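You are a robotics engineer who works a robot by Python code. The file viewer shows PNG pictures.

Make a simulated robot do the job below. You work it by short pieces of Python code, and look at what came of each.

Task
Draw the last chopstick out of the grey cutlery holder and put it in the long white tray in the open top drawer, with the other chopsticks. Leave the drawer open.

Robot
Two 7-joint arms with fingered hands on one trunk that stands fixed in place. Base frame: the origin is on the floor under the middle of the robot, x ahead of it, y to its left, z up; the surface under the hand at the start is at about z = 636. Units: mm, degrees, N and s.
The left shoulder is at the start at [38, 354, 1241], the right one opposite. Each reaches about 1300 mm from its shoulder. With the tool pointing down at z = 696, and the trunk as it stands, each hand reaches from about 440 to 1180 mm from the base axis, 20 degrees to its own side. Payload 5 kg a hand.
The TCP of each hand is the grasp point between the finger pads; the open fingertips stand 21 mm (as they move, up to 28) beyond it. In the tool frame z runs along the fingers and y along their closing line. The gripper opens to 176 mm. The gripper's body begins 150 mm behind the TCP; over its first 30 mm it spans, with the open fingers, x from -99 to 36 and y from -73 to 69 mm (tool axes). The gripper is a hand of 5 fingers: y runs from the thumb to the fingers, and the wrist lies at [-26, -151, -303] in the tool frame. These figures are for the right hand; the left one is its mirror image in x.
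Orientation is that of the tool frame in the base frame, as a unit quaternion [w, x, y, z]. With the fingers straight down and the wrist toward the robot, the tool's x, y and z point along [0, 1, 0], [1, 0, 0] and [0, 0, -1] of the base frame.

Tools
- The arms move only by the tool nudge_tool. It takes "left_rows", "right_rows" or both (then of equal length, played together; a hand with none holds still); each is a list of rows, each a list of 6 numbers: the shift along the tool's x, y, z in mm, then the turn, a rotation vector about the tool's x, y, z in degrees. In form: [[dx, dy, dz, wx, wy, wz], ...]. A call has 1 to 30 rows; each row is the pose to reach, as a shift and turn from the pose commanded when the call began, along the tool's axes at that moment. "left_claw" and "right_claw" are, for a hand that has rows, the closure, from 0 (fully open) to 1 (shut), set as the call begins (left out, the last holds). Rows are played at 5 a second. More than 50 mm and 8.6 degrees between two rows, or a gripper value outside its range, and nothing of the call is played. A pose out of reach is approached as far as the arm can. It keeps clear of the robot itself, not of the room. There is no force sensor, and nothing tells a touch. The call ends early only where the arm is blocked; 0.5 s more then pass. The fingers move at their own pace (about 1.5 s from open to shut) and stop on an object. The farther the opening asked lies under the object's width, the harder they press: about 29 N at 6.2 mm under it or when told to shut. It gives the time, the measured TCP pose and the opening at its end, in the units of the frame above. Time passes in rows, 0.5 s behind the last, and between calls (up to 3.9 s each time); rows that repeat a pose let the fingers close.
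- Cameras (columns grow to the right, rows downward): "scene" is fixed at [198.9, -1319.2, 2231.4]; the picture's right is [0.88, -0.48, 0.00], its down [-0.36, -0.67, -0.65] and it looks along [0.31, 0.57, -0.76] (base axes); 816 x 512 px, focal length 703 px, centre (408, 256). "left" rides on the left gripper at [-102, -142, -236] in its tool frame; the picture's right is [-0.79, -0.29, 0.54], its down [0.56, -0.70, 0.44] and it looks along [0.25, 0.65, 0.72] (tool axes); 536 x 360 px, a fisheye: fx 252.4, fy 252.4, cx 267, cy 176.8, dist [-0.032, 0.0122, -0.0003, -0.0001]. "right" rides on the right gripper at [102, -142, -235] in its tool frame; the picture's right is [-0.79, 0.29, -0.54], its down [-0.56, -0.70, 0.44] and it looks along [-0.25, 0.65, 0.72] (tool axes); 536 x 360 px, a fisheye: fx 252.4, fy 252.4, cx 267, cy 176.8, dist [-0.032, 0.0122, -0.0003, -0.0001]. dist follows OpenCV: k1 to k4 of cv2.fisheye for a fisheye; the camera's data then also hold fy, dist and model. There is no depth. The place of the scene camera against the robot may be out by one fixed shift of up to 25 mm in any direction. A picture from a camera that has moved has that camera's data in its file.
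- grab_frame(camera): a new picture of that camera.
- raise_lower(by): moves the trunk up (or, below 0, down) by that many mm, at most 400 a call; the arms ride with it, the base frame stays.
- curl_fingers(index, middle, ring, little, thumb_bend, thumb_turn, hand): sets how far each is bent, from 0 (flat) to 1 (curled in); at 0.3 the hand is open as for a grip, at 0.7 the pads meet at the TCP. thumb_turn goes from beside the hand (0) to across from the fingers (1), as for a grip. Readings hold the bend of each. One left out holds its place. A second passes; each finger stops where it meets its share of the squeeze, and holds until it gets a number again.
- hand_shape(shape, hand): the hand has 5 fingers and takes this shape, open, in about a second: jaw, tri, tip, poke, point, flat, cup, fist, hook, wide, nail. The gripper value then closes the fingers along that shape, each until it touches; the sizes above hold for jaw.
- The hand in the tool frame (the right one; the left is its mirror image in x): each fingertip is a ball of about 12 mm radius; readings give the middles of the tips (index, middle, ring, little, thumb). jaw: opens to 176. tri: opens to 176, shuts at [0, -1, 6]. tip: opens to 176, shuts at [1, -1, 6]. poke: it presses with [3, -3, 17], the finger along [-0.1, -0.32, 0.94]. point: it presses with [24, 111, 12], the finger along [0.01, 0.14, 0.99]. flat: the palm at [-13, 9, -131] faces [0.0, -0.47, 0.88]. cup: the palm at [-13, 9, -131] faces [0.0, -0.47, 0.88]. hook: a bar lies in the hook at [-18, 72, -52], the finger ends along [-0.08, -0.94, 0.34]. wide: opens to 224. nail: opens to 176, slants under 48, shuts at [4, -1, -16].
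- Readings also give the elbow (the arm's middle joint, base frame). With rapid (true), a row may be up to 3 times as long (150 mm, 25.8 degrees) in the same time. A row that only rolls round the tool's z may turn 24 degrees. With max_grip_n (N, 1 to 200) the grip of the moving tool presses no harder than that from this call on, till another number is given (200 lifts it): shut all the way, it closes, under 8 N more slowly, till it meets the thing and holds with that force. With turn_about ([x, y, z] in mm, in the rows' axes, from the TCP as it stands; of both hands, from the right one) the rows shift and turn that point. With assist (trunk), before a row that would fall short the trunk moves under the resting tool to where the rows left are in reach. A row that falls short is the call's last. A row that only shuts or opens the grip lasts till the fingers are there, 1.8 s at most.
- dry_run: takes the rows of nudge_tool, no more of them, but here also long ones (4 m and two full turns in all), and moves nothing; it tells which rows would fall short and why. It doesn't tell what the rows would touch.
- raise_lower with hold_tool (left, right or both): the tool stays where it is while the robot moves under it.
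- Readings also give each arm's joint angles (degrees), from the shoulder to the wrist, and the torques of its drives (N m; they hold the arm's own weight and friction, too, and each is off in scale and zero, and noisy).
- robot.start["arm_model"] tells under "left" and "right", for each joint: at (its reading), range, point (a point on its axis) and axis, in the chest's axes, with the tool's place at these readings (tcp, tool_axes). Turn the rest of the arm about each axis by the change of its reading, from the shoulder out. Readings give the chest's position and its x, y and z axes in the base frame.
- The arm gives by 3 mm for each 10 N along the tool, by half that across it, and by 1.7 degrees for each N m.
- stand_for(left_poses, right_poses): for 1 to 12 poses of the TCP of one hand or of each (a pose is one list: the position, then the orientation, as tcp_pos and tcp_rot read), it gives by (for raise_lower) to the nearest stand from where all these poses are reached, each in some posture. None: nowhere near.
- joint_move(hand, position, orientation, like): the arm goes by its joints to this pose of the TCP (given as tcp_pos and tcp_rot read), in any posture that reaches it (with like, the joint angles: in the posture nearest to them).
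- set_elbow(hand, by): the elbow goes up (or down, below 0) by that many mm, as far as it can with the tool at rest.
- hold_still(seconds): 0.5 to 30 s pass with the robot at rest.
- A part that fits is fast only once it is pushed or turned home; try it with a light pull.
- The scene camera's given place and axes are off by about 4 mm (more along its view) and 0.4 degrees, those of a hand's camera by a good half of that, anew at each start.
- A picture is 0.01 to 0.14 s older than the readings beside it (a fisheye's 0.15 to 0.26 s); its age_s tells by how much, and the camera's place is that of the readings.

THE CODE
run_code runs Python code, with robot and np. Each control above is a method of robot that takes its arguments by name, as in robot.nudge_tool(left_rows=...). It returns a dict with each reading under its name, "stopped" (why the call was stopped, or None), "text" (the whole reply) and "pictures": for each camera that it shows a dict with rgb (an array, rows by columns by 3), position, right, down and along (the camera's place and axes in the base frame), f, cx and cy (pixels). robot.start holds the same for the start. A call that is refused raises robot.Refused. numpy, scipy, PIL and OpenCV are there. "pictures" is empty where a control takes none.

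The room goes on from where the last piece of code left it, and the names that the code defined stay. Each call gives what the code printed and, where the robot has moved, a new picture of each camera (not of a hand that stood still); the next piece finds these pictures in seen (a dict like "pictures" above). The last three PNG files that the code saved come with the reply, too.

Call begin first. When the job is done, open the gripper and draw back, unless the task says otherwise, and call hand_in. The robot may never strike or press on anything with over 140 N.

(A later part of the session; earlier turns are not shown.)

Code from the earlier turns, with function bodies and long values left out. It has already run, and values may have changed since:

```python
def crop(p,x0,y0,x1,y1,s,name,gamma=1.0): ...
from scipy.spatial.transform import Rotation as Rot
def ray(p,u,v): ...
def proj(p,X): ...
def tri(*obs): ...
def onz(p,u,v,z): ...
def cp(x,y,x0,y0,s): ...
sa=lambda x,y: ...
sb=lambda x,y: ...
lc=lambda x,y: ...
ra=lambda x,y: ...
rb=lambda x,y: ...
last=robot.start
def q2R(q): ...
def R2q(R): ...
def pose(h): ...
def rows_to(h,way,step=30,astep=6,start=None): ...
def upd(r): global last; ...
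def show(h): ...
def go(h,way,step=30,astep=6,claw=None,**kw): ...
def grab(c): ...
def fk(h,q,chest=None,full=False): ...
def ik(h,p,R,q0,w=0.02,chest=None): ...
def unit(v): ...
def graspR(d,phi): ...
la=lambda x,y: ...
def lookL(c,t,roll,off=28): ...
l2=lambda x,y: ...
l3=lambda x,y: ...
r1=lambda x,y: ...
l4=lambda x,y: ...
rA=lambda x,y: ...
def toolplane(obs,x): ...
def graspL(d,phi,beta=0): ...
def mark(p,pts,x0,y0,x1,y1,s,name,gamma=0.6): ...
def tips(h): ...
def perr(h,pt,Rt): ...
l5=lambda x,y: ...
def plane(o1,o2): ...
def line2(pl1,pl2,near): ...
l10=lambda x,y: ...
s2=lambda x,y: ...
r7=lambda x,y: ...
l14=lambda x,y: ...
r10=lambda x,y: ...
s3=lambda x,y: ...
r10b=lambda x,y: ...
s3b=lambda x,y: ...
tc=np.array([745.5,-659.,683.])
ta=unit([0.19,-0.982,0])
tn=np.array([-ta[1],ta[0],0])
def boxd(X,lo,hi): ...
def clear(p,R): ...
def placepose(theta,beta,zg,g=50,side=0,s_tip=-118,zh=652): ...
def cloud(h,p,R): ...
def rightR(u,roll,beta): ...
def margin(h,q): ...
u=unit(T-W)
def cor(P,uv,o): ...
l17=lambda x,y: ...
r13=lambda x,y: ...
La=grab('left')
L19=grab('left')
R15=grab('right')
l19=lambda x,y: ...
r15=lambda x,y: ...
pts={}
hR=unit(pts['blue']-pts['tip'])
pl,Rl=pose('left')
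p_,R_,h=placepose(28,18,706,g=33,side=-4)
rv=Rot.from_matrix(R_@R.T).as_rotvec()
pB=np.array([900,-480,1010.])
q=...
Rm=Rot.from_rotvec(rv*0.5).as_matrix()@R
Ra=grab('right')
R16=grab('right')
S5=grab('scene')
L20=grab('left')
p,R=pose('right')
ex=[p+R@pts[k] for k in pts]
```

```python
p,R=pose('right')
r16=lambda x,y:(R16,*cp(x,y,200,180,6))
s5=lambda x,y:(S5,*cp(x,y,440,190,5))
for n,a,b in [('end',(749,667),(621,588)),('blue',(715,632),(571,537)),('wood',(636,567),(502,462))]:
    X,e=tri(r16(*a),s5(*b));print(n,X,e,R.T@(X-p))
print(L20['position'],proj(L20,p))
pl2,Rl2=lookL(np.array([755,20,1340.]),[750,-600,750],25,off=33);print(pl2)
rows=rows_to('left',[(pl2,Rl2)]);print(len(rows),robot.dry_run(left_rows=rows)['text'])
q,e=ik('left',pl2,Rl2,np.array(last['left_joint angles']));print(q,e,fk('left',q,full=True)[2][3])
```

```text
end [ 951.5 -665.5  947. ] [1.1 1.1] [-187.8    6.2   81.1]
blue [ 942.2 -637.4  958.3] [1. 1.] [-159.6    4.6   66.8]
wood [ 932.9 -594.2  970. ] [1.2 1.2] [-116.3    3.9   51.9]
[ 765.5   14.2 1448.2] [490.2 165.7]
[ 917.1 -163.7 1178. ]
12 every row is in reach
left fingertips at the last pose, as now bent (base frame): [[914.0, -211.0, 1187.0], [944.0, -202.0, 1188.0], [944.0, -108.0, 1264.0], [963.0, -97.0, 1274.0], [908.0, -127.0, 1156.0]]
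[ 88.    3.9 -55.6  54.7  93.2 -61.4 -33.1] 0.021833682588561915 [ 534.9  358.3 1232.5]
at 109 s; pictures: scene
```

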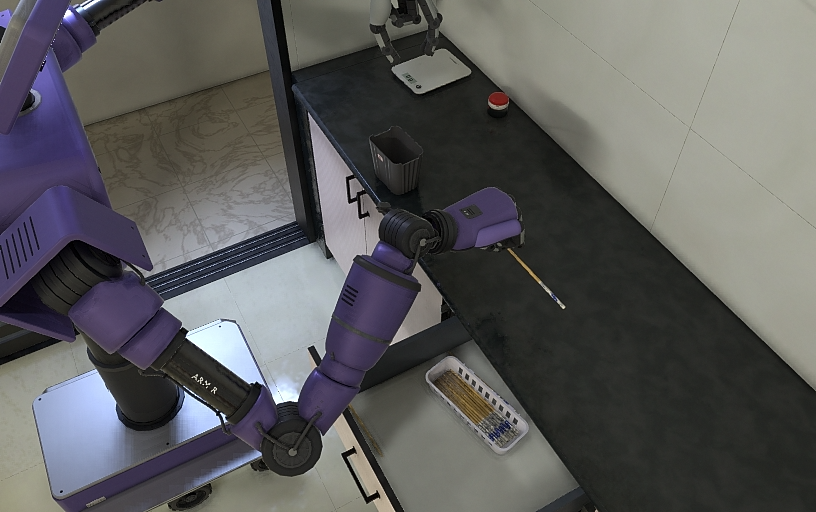

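```python
go('left',[(pl2,Rl2)],step=25,astep=5)
Ht=np.array([-188,6,81.]);Gt=np.array([1,-1.5,6.]);ht=unit(Ht-Gt);Tt=Ht-ht*238
def place2(theta,zg,sideH=0,sideT=-4,sH=116,zh=652):
    Lg=np.linalg.norm(Ht-Gt);al=np.arcsin((zg-zh)/Lg)
    hh=unit(ta*Lg*np.cos(al)+tn*(sideH-sideT));h=hh*np.cos(al)+[0,0,-np.sin(al)]
    H=tc+ta*sH+tn*sideH;H[2]=zh
    n=np.array([-hh[1],hh[0],0]);n=Rot.from_rotvec(h*np.radians(theta)).apply(n)
    yt=unit(np.array([0,1.,0])-ht*ht[1])
    R=np.column_stack([h,n,np.cross(h,n)])@np.column_stack([ht,yt,np.cross(ht,yt)]).T
    return H-R@Ht,R
pP,RP=place2(29,706);print(pP,RP.T.round(2).tolist(),clear(pP,RP),'tip',pP+RP@Tt,((pP+RP@Tt)-tc)@ta,'H',pP+RP@Ht)
offs=[(-40,0,230),(-40,0,150),(-35,0,90),(-30,0,60),(-22,0,40),(-12,0,22),(-5,0,10),(0,0,0)]
for o in offs:
    pp=pP+np.array(o);H=pp+RP@Ht;print(o,clear(pp,RP),'H',H,'lat',((H-tc)@tn).round(),'lon',((H-tc)@ta).round())
print(robot.dry_run(right_rows=rows_to('right',[(pP+np.array(o),RP) for o in offs],step=40))['text'])
```

```text
left [916.5, -165.9, 1176.8] [0.189, 0.973, 0.13, 0.038] w 58.9 q [91.0, 7.1, -62.6, 59.2, 98.6, -57.5, -30.3] elb [532.4, 383.4, 1254.5]
[ 724.9 -581.8  712.1] [[-0.0, 1.0, -0.05], [0.89, 0.02, 0.46], [0.46, -0.04, -0.89]] {'counter': 13, 'rail': 14, 'front': 39, 'side': 86, 'tray': 8} tip [ 719.4 -548.5  715.2] -113.41801995374014 H [ 767.5 -772.9  652. ]
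(-40, 0, 230) {'counter': 102, 'rail': 133, 'front': 219, 'side': 202, 'tray': 224} H [ 727.5 -772.9  882. ] lat -39.0 lon 108.0
(-40, 0, 150) {'counter': 49, 'rail': 76, 'front': 161, 'side': 141, 'tray': 144} H [ 727.5 -772.9  802. ] lat -39.0 lon 108.0
(-35, 0, 90) {'counter': 33, 'rail': 51, 'front': 107, 'side': 112, 'tray': 84} H [ 732.5 -772.9  742. ] lat -34.0 lon 109.0
(-30, 0, 60) {'counter': 27, 'rail': 46, 'front': 78, 'side': 107, 'tray': 54} H [ 737.5 -772.9  712. ] lat -29.0 lon 110.0
(-22, 0, 40) {'counter': 18, 'rail': 37, 'front': 60, 'side': 102, 'tray': 35} H [ 745.5 -772.9  692. ] lat -22.0 lon 112.0
(-12, 0, 22) {'counter': 8, 'rail': 26, 'front': 48, 'side': 93, 'tray': 20} H [ 755.5 -772.9  674. ] lat -12.0 lon 114.0
(-5, 0, 10) {'counter': 5, 'rail': 19, 'front': 42, 'side': 88, 'tray': 13} H [ 762.5 -772.9  662. ] lat -5.0 lon 115.0
(0, 0, 0) {'counter': 13, 'rail': 14, 'front': 39, 'side': 86, 'tray': 8} H [ 767.5 -772.9  652. ] lat 0.0 lon 116.0
every row is in reach
right fingertips at the last pose, as now bent (base frame): [[740.0, -580.0, 709.0], [676.0, -593.0, 800.0], [666.0, -622.0, 810.0], [661.0, -642.0, 818.0], [716.0, -583.0, 700.0]]
at 113 s; pictures: scene, left
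```

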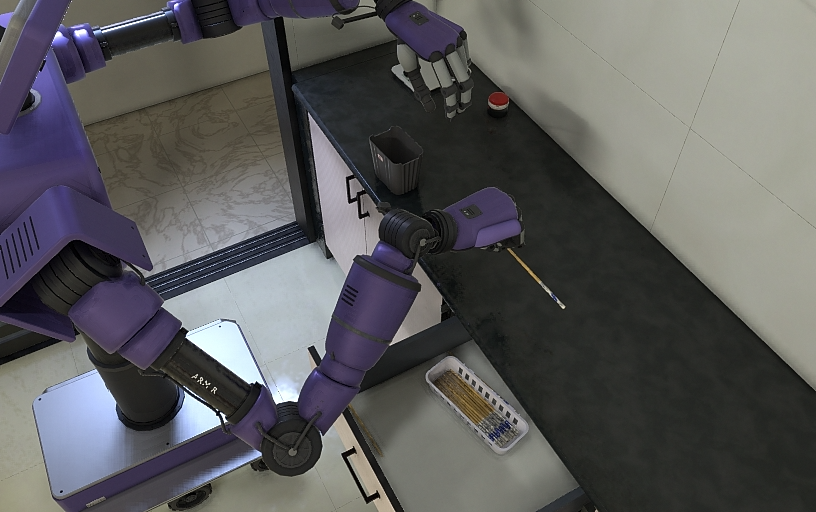

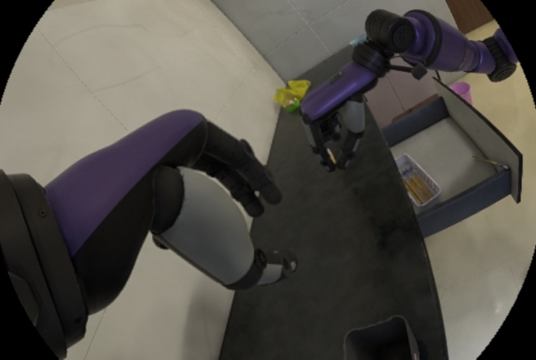

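```python
go('right',[(pP+[-40,0,290],RP),(pP+[-40,0,200],RP)],step=20)
upd(robot.set_elbow(hand='right',by=60));show('right')
go('right',[(pP+[-36,0,100],RP)],step=15)
upd(robot.hold_still(seconds=0.5))
R17=grab('right');S6=grab('scene');L21=grab('left')
p,R=pose('right');ex=[p+R@Ht,p+R@Tt]
rimpts=[tc+ta*a+tn*b for a,b in [(-140,0),(140,0),(0,-56),(0,56)]]
mark(R17,ex+rimpts,130,150,400,360,4,'b.png')
mark(S6,ex+rimpts,370,290,570,490,5,'a.png')
mark(L21,ex+rimpts,350,70,530,250,6,'c.png')
```

```text
right [685.0, -585.0, 910.1] [0.185, 0.683, 0.69, 0.153] w 1.1 q [-8.3, 43.1, 19.2, 131.9, 32.0, -57.6, 17.7] elb [-4.6, -703.0, 906.8]
right [685.5, -585.2, 910.0] [0.185, 0.683, 0.69, 0.152] w 1.1 q [-12.4, 51.9, 17.3, 131.9, 29.7, -52.8, 27.9] elb [-13.2, -753.8, 963.7]
right [688.8, -579.3, 813.4] [0.183, 0.684, 0.69, 0.15] w 0.0 q [-14.0, 45.7, 11.2, 126.4, 22.3, -44.9, 25.5] elb [-34.6, -715.7, 921.4]
at 121 s; pictures: scene, right, b.png, a.png, c.png
```

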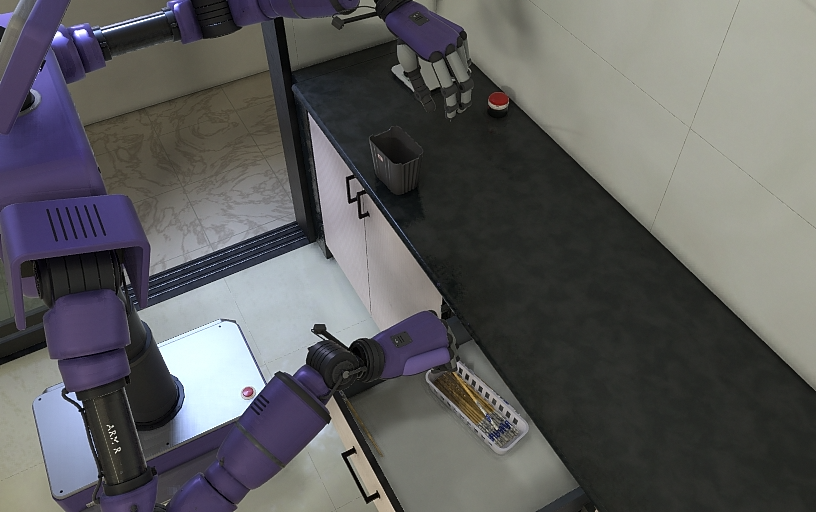

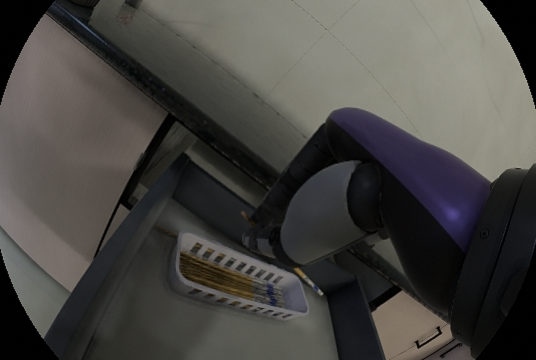

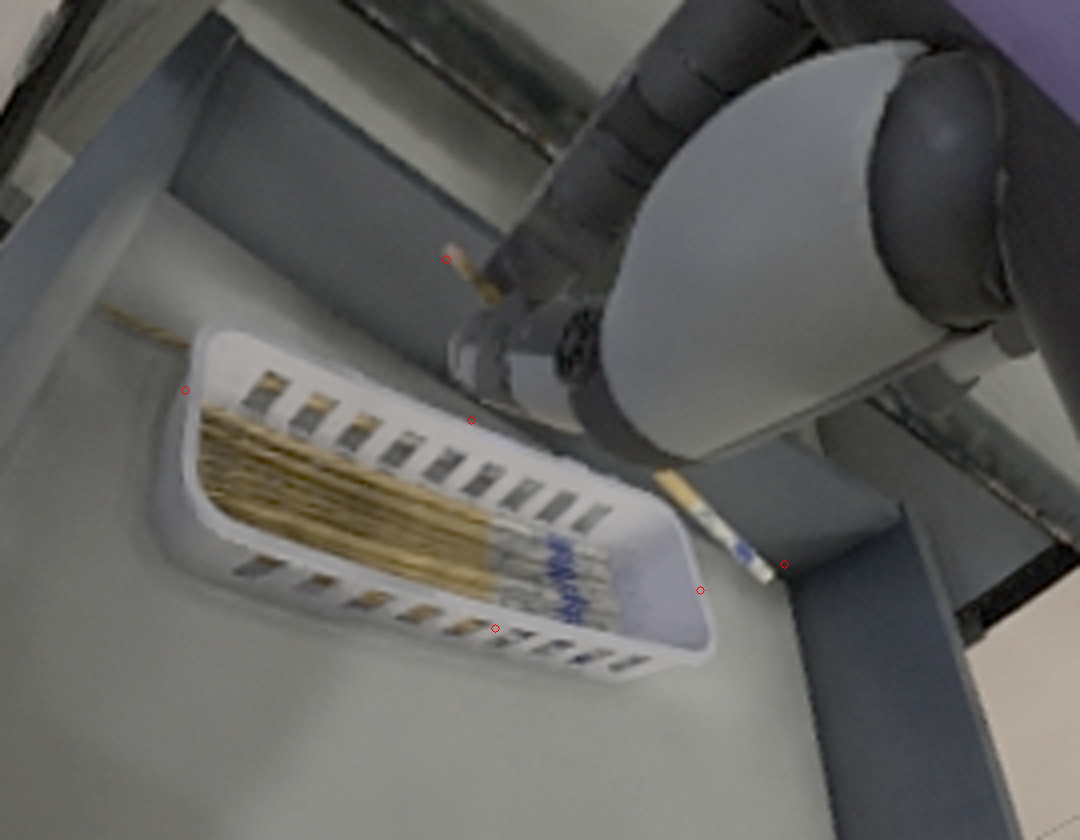

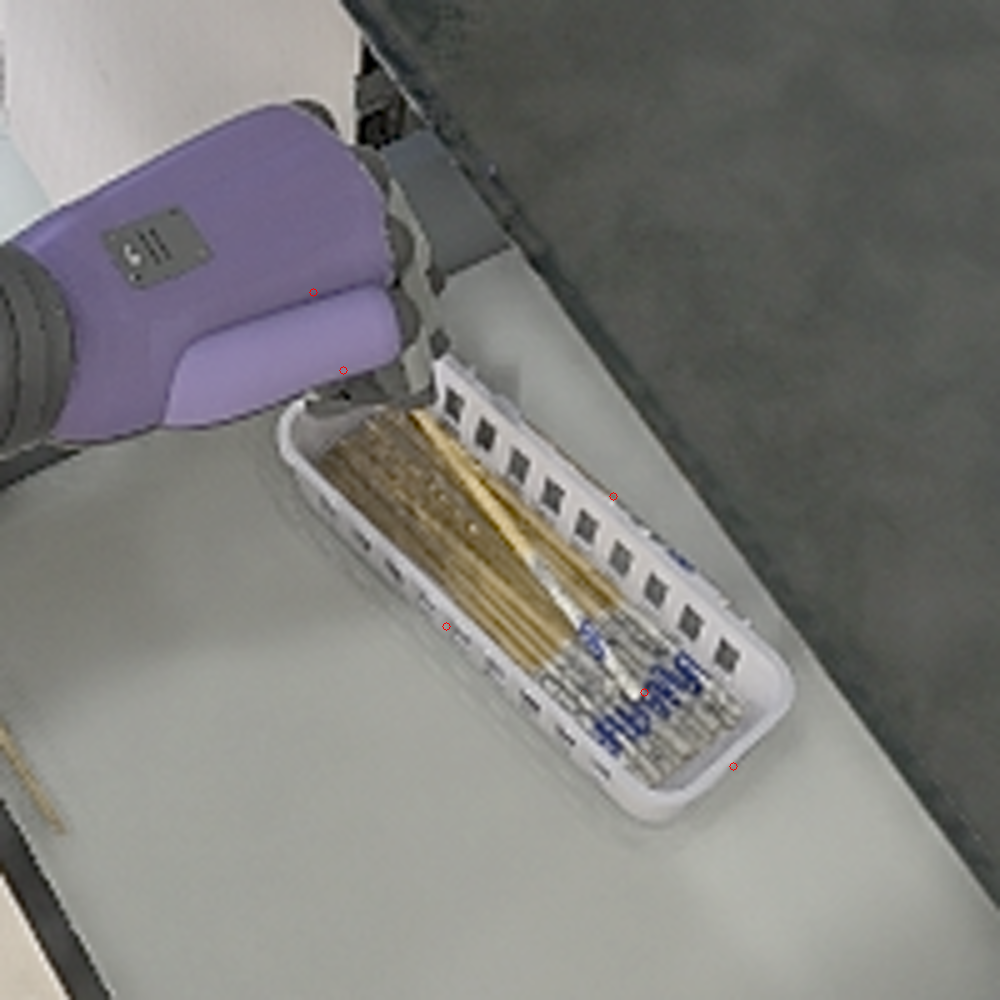

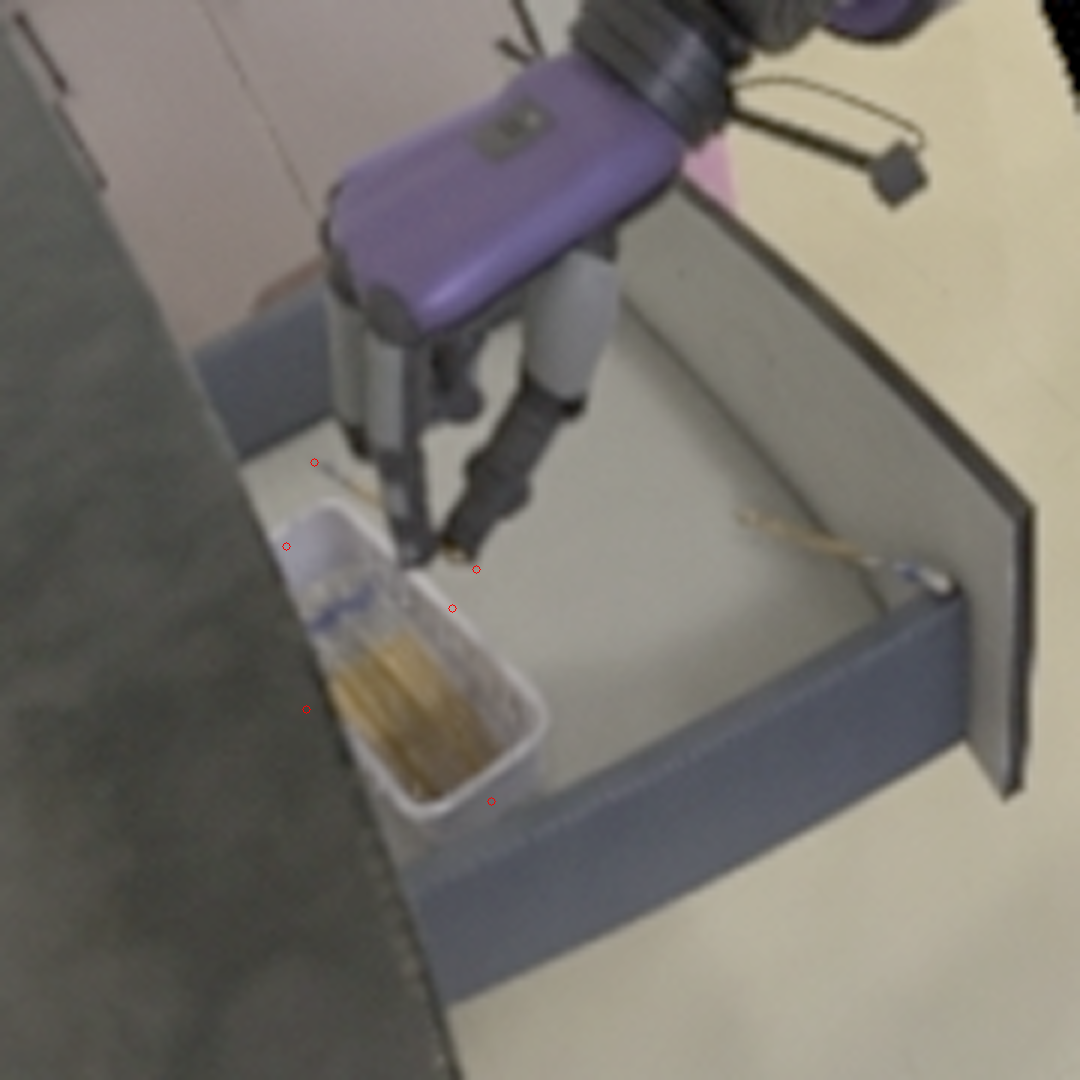

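```python
p,R=pose('right')
r17=lambda x,y:(R17,*cp(x,y,130,150,4))
s6=lambda x,y:(S6,*cp(x,y,370,290,5))
l21=lambda x,y:(L21,*cp(x,y,350,70,6))
for n,a,b in [('end',(768,577),(634,694)),('blue',(746,554),(591,640)),('wood',(694,503),(527,553))]:
    X,e=tri(r17(*a),s6(*b));print(n,X,e,R.T@(X-p))
def loc(X): return np.array([(X-tc)@ta,(X-tc)@tn,X[2]])
for n,obs in [('hole1',(r17(265,392),s6(453,405))),('hole9',(r17(592,517),s6(727,653))),
              ('far blue',(r17(558,541),s6(692,662))),('far wood',(r17(490,515),s6(617,608))),
              ('corner -y near',(r17(708,657),s6(652,820),l21(330,503))),('corner +y near',(r17(203,508),s6(280,440),l21(545,718))),
              ('corner +y far',(r17(212,332),sb(522,184),l21(425,815))),('corner -y far',(r17(668,502),s6(792,685)))]:
    X,e=tri(*obs);print(n,X,e,loc(X))
# counter lower edge from the right camera
def onx(P,u,v,x):
    o,dd=ray(P,u,v);return o+dd*(x-o[0])/dd[0]
print(R17['position'])
mark(R17,[],110,40,290,220,6,'a.png')
```

```text
end [ 727.7 -767.2  746.1] [1.1 1.1] [-184.2    0.2   85.6]
blue [ 720.9 -739.4  756.8] [1.5 1.5] [-157.    -0.4   71.8]
wood [ 714.2 -693.3  770.6] [1.2 1.2] [-111.6    0.8   54.4]
hole1 [ 764.4 -556.7  663.4] [0.4 0.4] [-96.8  37.9 663.4]
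hole9 [ 808.1 -740.6  664.3] [1.7 1.7] [ 92.   45.9 664.3]
far blue [ 796.1 -730.9  649. ] [1.8 1.8] [ 80.2  36.  649. ]
far wood [ 782.5 -686.9  650.4] [1.8 1.8] [ 34.4  31.  650.4]
corner -y near [ 728.1 -801.1  686.1] [5.7 5.1 7.4] [136.2 -44.1 686.1]
corner +y near [ 669.6 -545.2  691.3] [3.9 1.6 4.3] [-126.2  -52.9  691.3]
corner +y far [ 754.  -522.   690.3] [4.7 2.4 4.1] [-132.9   34.3  690.3]
corner -y far [ 820.  -775.6  686.2] [1.1 1.1] [128.6  51.  686.2]
[ 454.6 -470.5  951.5]
at 121 s; pictures: a.png
```

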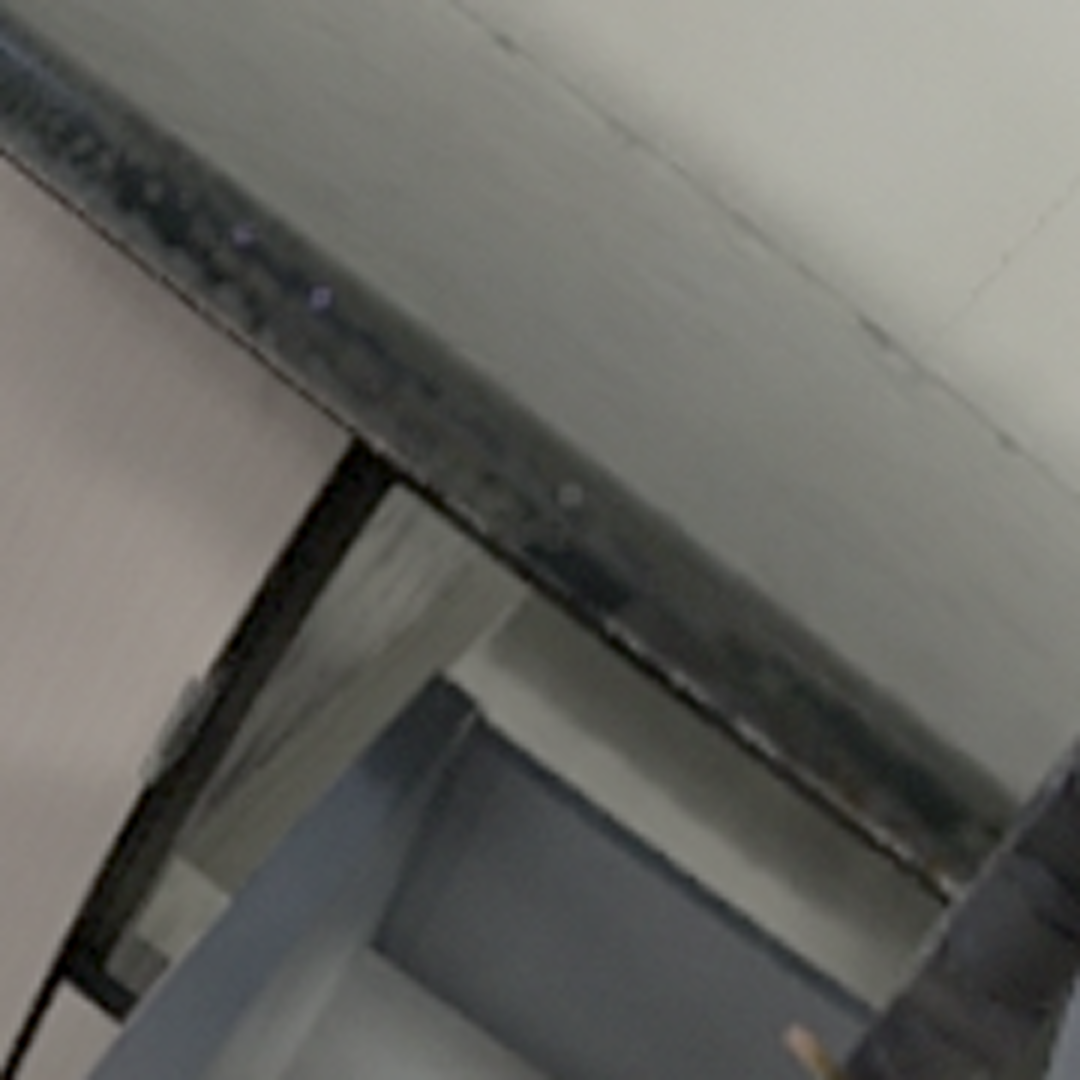

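```python
print('counter face',onx(R17,*cp(500,405,110,40,6),771),onx(R17,*cp(420,480,110,40,6),771),onx(R17,*cp(900,865,110,40,6),771))
def ony(P,u,v,y):
    o,dd=ray(P,u,v);return o+dd*(y-o[1])/dd[1]
print('tcp',p)
for xy,y in [((400,560),-580),((380,470),-580),((366,340),-580),((360,300),-580),((340,440),-610),((328,340),-620),((322,225),-660),((470,555),-580),((528,505),-580),((585,405),-580)]:
    X=ony(*l21(*xy),y);print(xy,X,X-p)
print('edge',onz(*l21(190,355),840),onz(*l21(350,750),840),onz(*l21(450,1000),840))
Ht=np.array([-184.5,0.5,86.]);ht=unit(Ht-Gt);Tt=Ht-ht*238
pP,RP=place2(29,709,sideH=-2,sideT=-4,sH=114,zh=655);print(pP,RP.T.round(2).tolist(),clear(pP,RP),'tip',loc(pP+RP@Tt),'H',pP+RP@Ht)
for o in offs:
    pp=pP+np.array(o);H=pp+RP@Ht;print(o,clear(pp,RP),'H',loc(H))
```

```text
counter face [ 771.  -426.6  850.8] [ 771.  -421.5  825.6] [ 771.  -563.4  822.8]
tcp [ 688.8 -579.5  813.3]
(400, 560) [ 716.1 -580.   815. ] [27.3 -0.5  1.7]
(380, 470) [ 707.7 -580.   871.9] [18.9 -0.5 58.6]
(366, 340) [ 688.2 -580.   941.7] [ -0.6  -0.5 128.4]
(360, 300) [ 682.9 -580.   962. ] [ -5.9  -0.5 148.7]
(340, 440) [ 718.5 -610.   876.9] [ 29.7 -30.5  63.6]
(328, 340) [ 701.8 -620.   925.6] [ 13.  -40.5 112.3]
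(322, 225) [ 674.8 -660.   960.3] [-14.  -80.5 147. ]
(470, 555) [ 679.4 -580.   796.1] [ -9.4  -0.5 -17.2]
(528, 505) [ 639.9 -580.   807.7] [-48.9  -0.5  -5.6]
(585, 405) [ 592.6 -580.   847.3] [-96.2  -0.5  34. ]
edge [ 771.7 -811.6  840. ] [ 777.1 -453.1  840. ] [ 771.3 -310.8  840. ]
[ 724.8 -581.1  715.1] [[0.0, 1.0, -0.08], [0.88, 0.04, 0.46], [0.47, -0.07, -0.88]] {'counter': 11, 'rail': 15, 'front': 36, 'side': 84, 'tray': 11} tip [-115.3   -4.4  718.6] H [ 765.2 -771.3  655. ]
(-40, 0, 230) {'counter': 105, 'rail': 135, 'front': 219, 'side': 205, 'tray': 227} H [106.4 -41.3 885. ]
(-40, 0, 150) {'counter': 50, 'rail': 78, 'front': 161, 'side': 143, 'tray': 147} H [106.4 -41.3 805. ]
(-35, 0, 90) {'counter': 33, 'rail': 51, 'front': 103, 'side': 113, 'tray': 87} H [107.4 -36.4 745. ]
(-30, 0, 60) {'counter': 28, 'rail': 46, 'front': 74, 'side': 108, 'tray': 57} H [108.3 -31.5 715. ]
(-22, 0, 40) {'counter': 19, 'rail': 38, 'front': 57, 'side': 101, 'tray': 37} H [109.8 -23.6 695. ]
(-12, 0, 22) {'counter': 9, 'rail': 27, 'front': 45, 'side': 91, 'tray': 23} H [111.7 -13.8 677. ]
(-5, 0, 10) {'counter': 2, 'rail': 20, 'front': 39, 'side': 86, 'tray': 16} H [113.1  -6.9 665. ]
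(0, 0, 0) {'counter': 11, 'rail': 15, 'front': 36, 'side': 84, 'tray': 11} H [114.  -2. 655.]
at 121 s; pictures: none, as the robot has not moved
```

```python
pP,RP=place2(25,697,sideH=0,sideT=0,sH=115,zh=655);print(pP,clear(pP,RP),'tip',loc(pP+RP@Tt),'H',loc(pP+RP@Ht))
go('right',[(pP+[-32,0,75],RP),(pP+[-22,0,45],RP),(pP+[-12,0,25],RP)],step=10,astep=2)
upd(robot.hold_still(seconds=0.5))
R18=grab('right');S7=grab('scene');L22=grab('left')
p,R=pose('right');ex=[p+R@Ht,p+R@Tt];print(loc(ex[0]),loc(ex[1]))
mark(R18,ex,170,150,400,340,5,'b.png')
mark(S7,ex,370,290,570,490,5,'a.png')
mark(L22,ex,350,70,530,250,6,'c.png')
```

```text
[ 728.7 -577.9  703.2] {'counter': 7, 'rail': 6, 'front': 40, 'side': 76, 'tray': 4} tip [-117.8    0.   704.5] H [115.  -0. 655.]
right [715.9, -578.7, 727.0] [0.205, 0.67, 0.706, 0.098] w 0.0 q [-8.6, 42.3, 1.8, 118.3, 13.9, -42.7, 21.7] elb [-7.4, -689.6, 890.7]
[113.2 -11.4 678.8] [-119.7  -12.7  727.7]
at 124 s; pictures: scene, right, b.png, a.png, c.png
```

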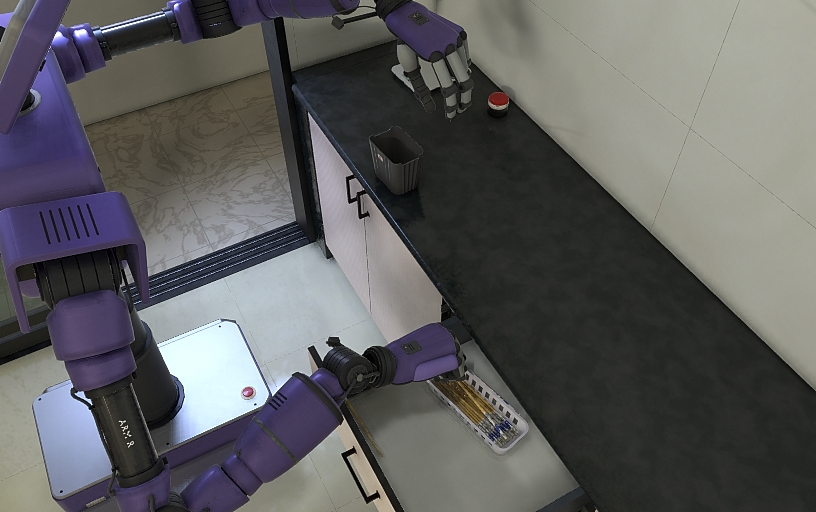

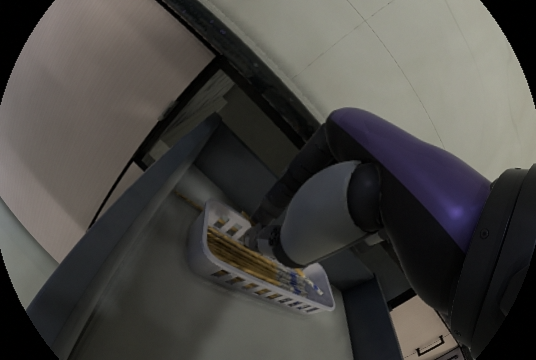

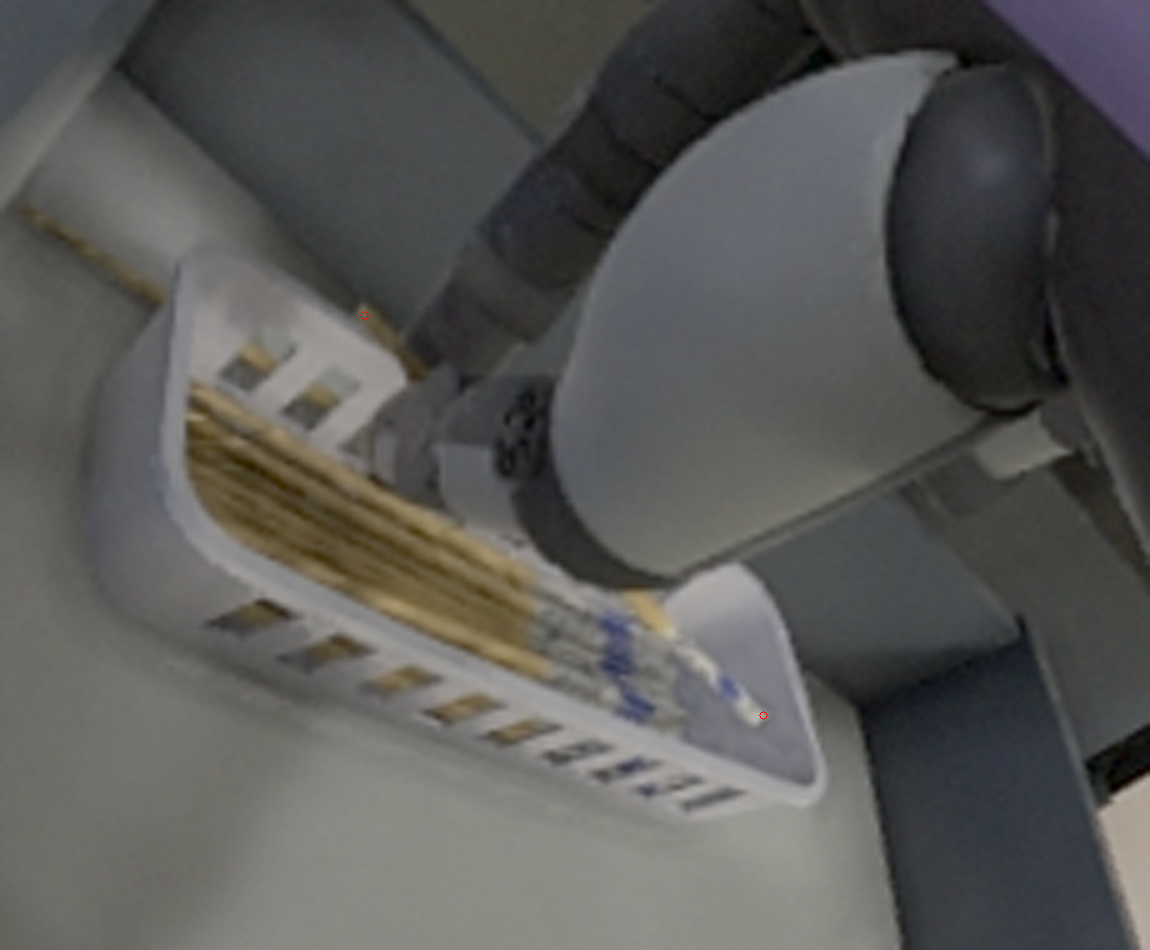

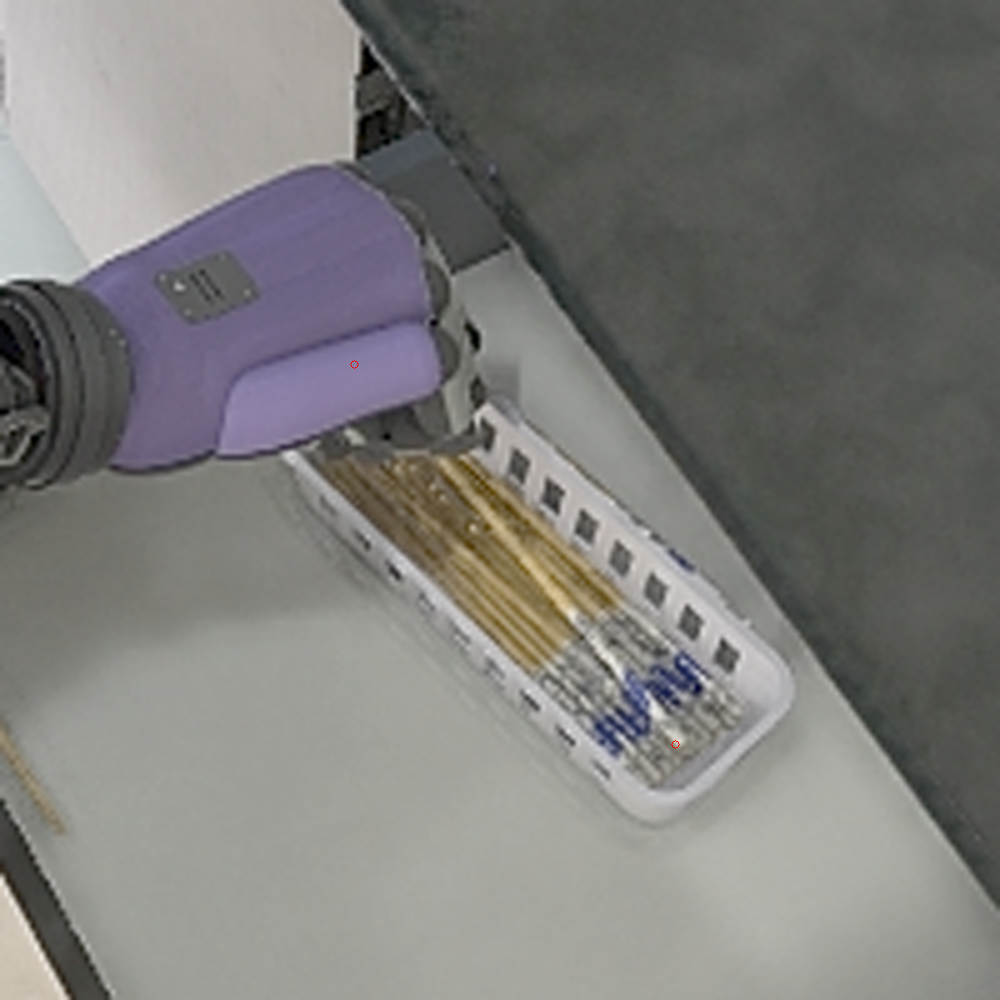

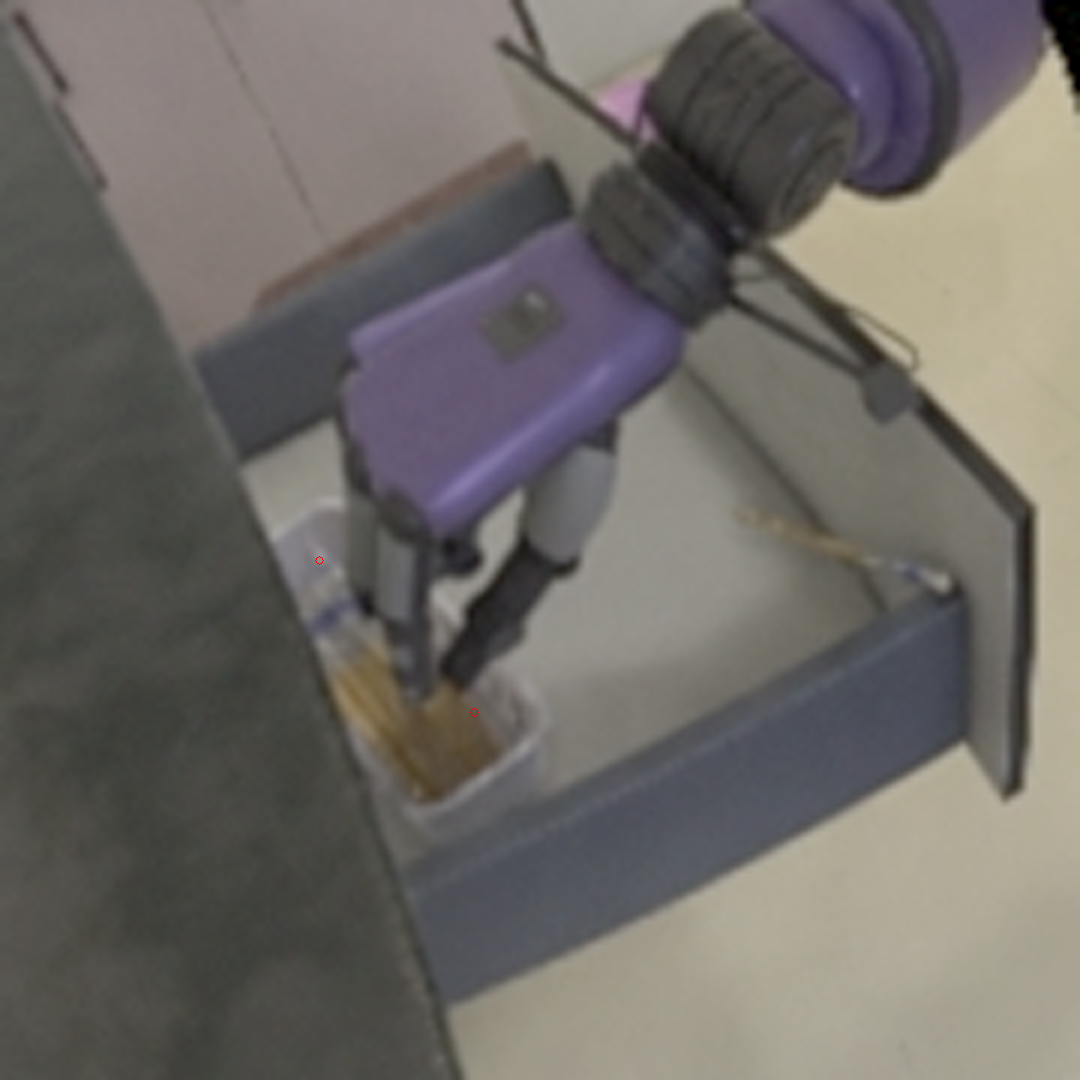

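```python
go('right',[(pP+[-4,0,12],RP),(pP+[1,-1,0],RP)],step=4,astep=2)
upd(robot.hold_still(seconds=0.5))
R19=grab('right');S8=grab('scene');L23=grab('left')
p,R=pose('right');ex=[p+R@Ht,p+R@Tt];print(loc(ex[0]),loc(ex[1]),last['right_fingertips'])
mark(R19,ex,170,150,400,340,5,'b.png')
mark(S8,ex,370,290,570,490,5,'a.png')
mark(L23,ex,370,120,470,220,10,'c.png')
```

```text
right [729.5, -577.0, 702.4] [0.201, 0.672, 0.706, 0.096] w 0.0 q [-6.4, 40.7, -0.2, 114.8, 12.9, -41.2, 21.1] elb [3.8, -679.6, 880.5]
[114.3   0.7 653.7] [-118.5    1.   703.6] [[1.8, 12.0, 8.0], [-14.8, -3.2, -103.5], [-44.4, -8.3, -115.1], [-65.5, -9.1, -123.7], [-0.2, -14.2, 4.6]]
at 127 s; pictures: scene, right, b.png, a.png, c.png
```

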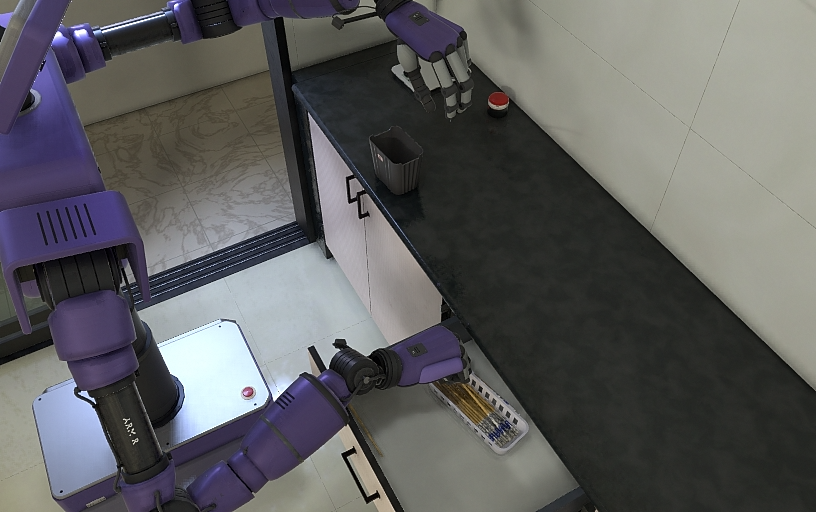

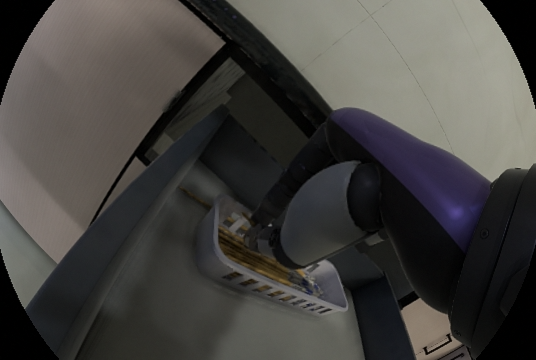

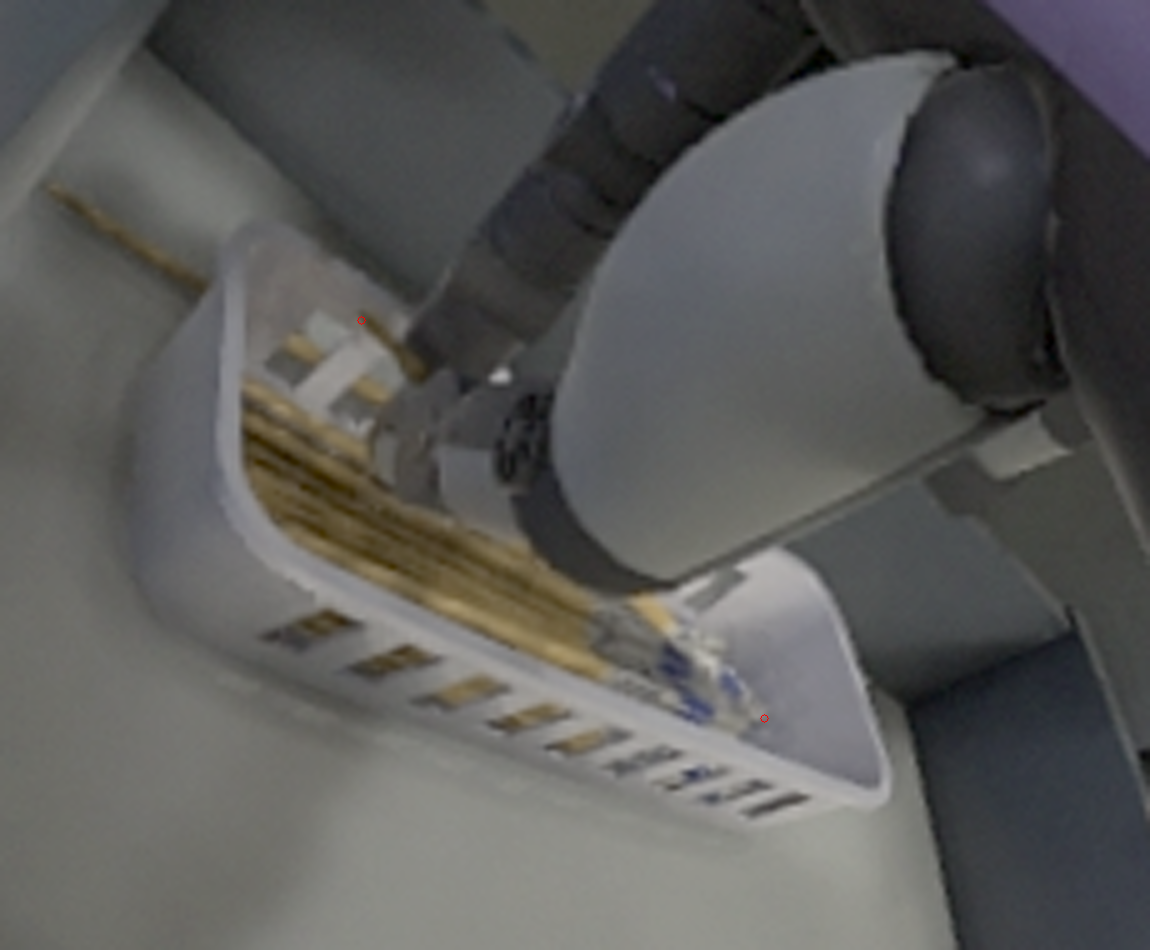

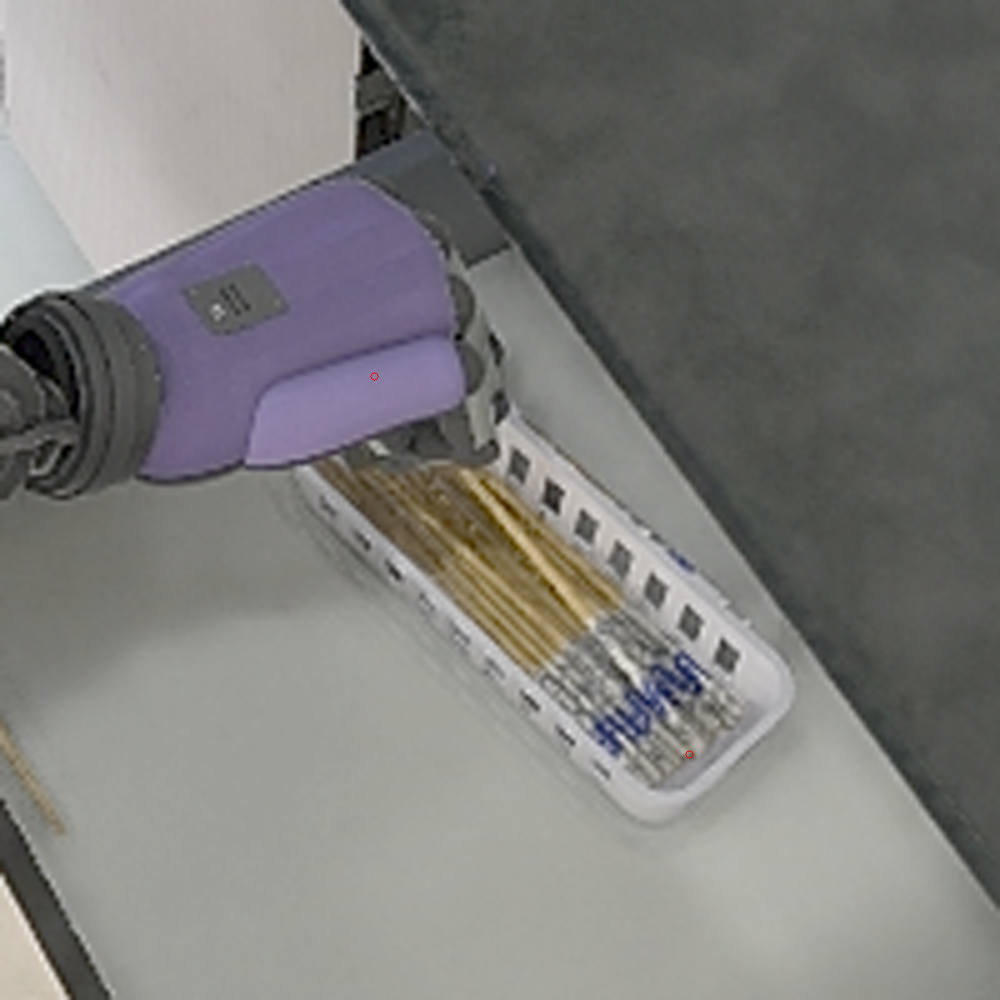

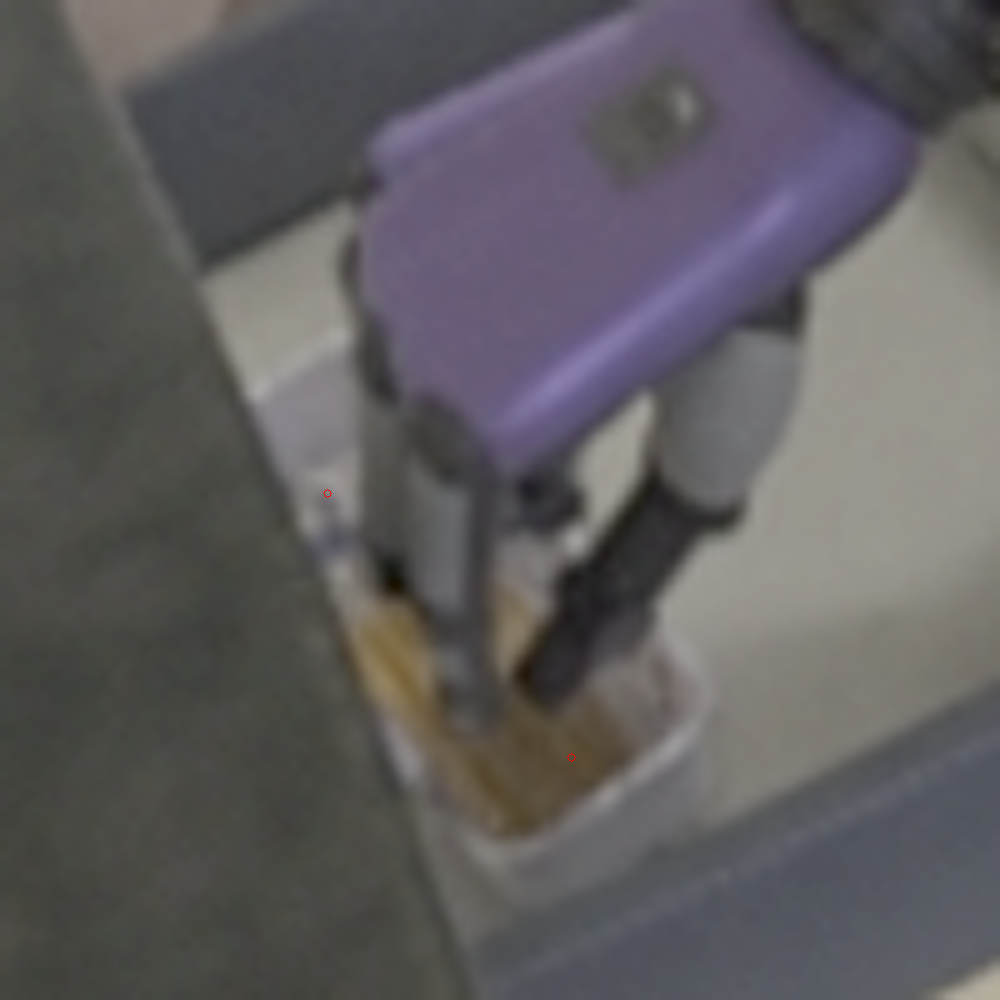

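```python
upd(robot.nudge_tool(right_rows=[[0]*6]*7,right_claw=0.89));show('right')
upd(robot.hold_still(seconds=1))
R20=grab('right');S9=grab('scene');L24=grab('left')
mark(R20,[],170,150,400,340,5,'b.png')
mark(S9,[],370,290,570,490,5,'a.png')
mark(L24,[],370,120,470,220,10,'c.png')
```

```text
right [729.5, -577.1, 702.3] [0.202, 0.673, 0.705, 0.096] w 22.1 q [-6.5, 40.7, -0.1, 114.8, 12.8, -41.2, 21.1] elb [3.2, -680.2, 877.6]
at 130 s; pictures: scene, right, b.png, a.png, c.png
```

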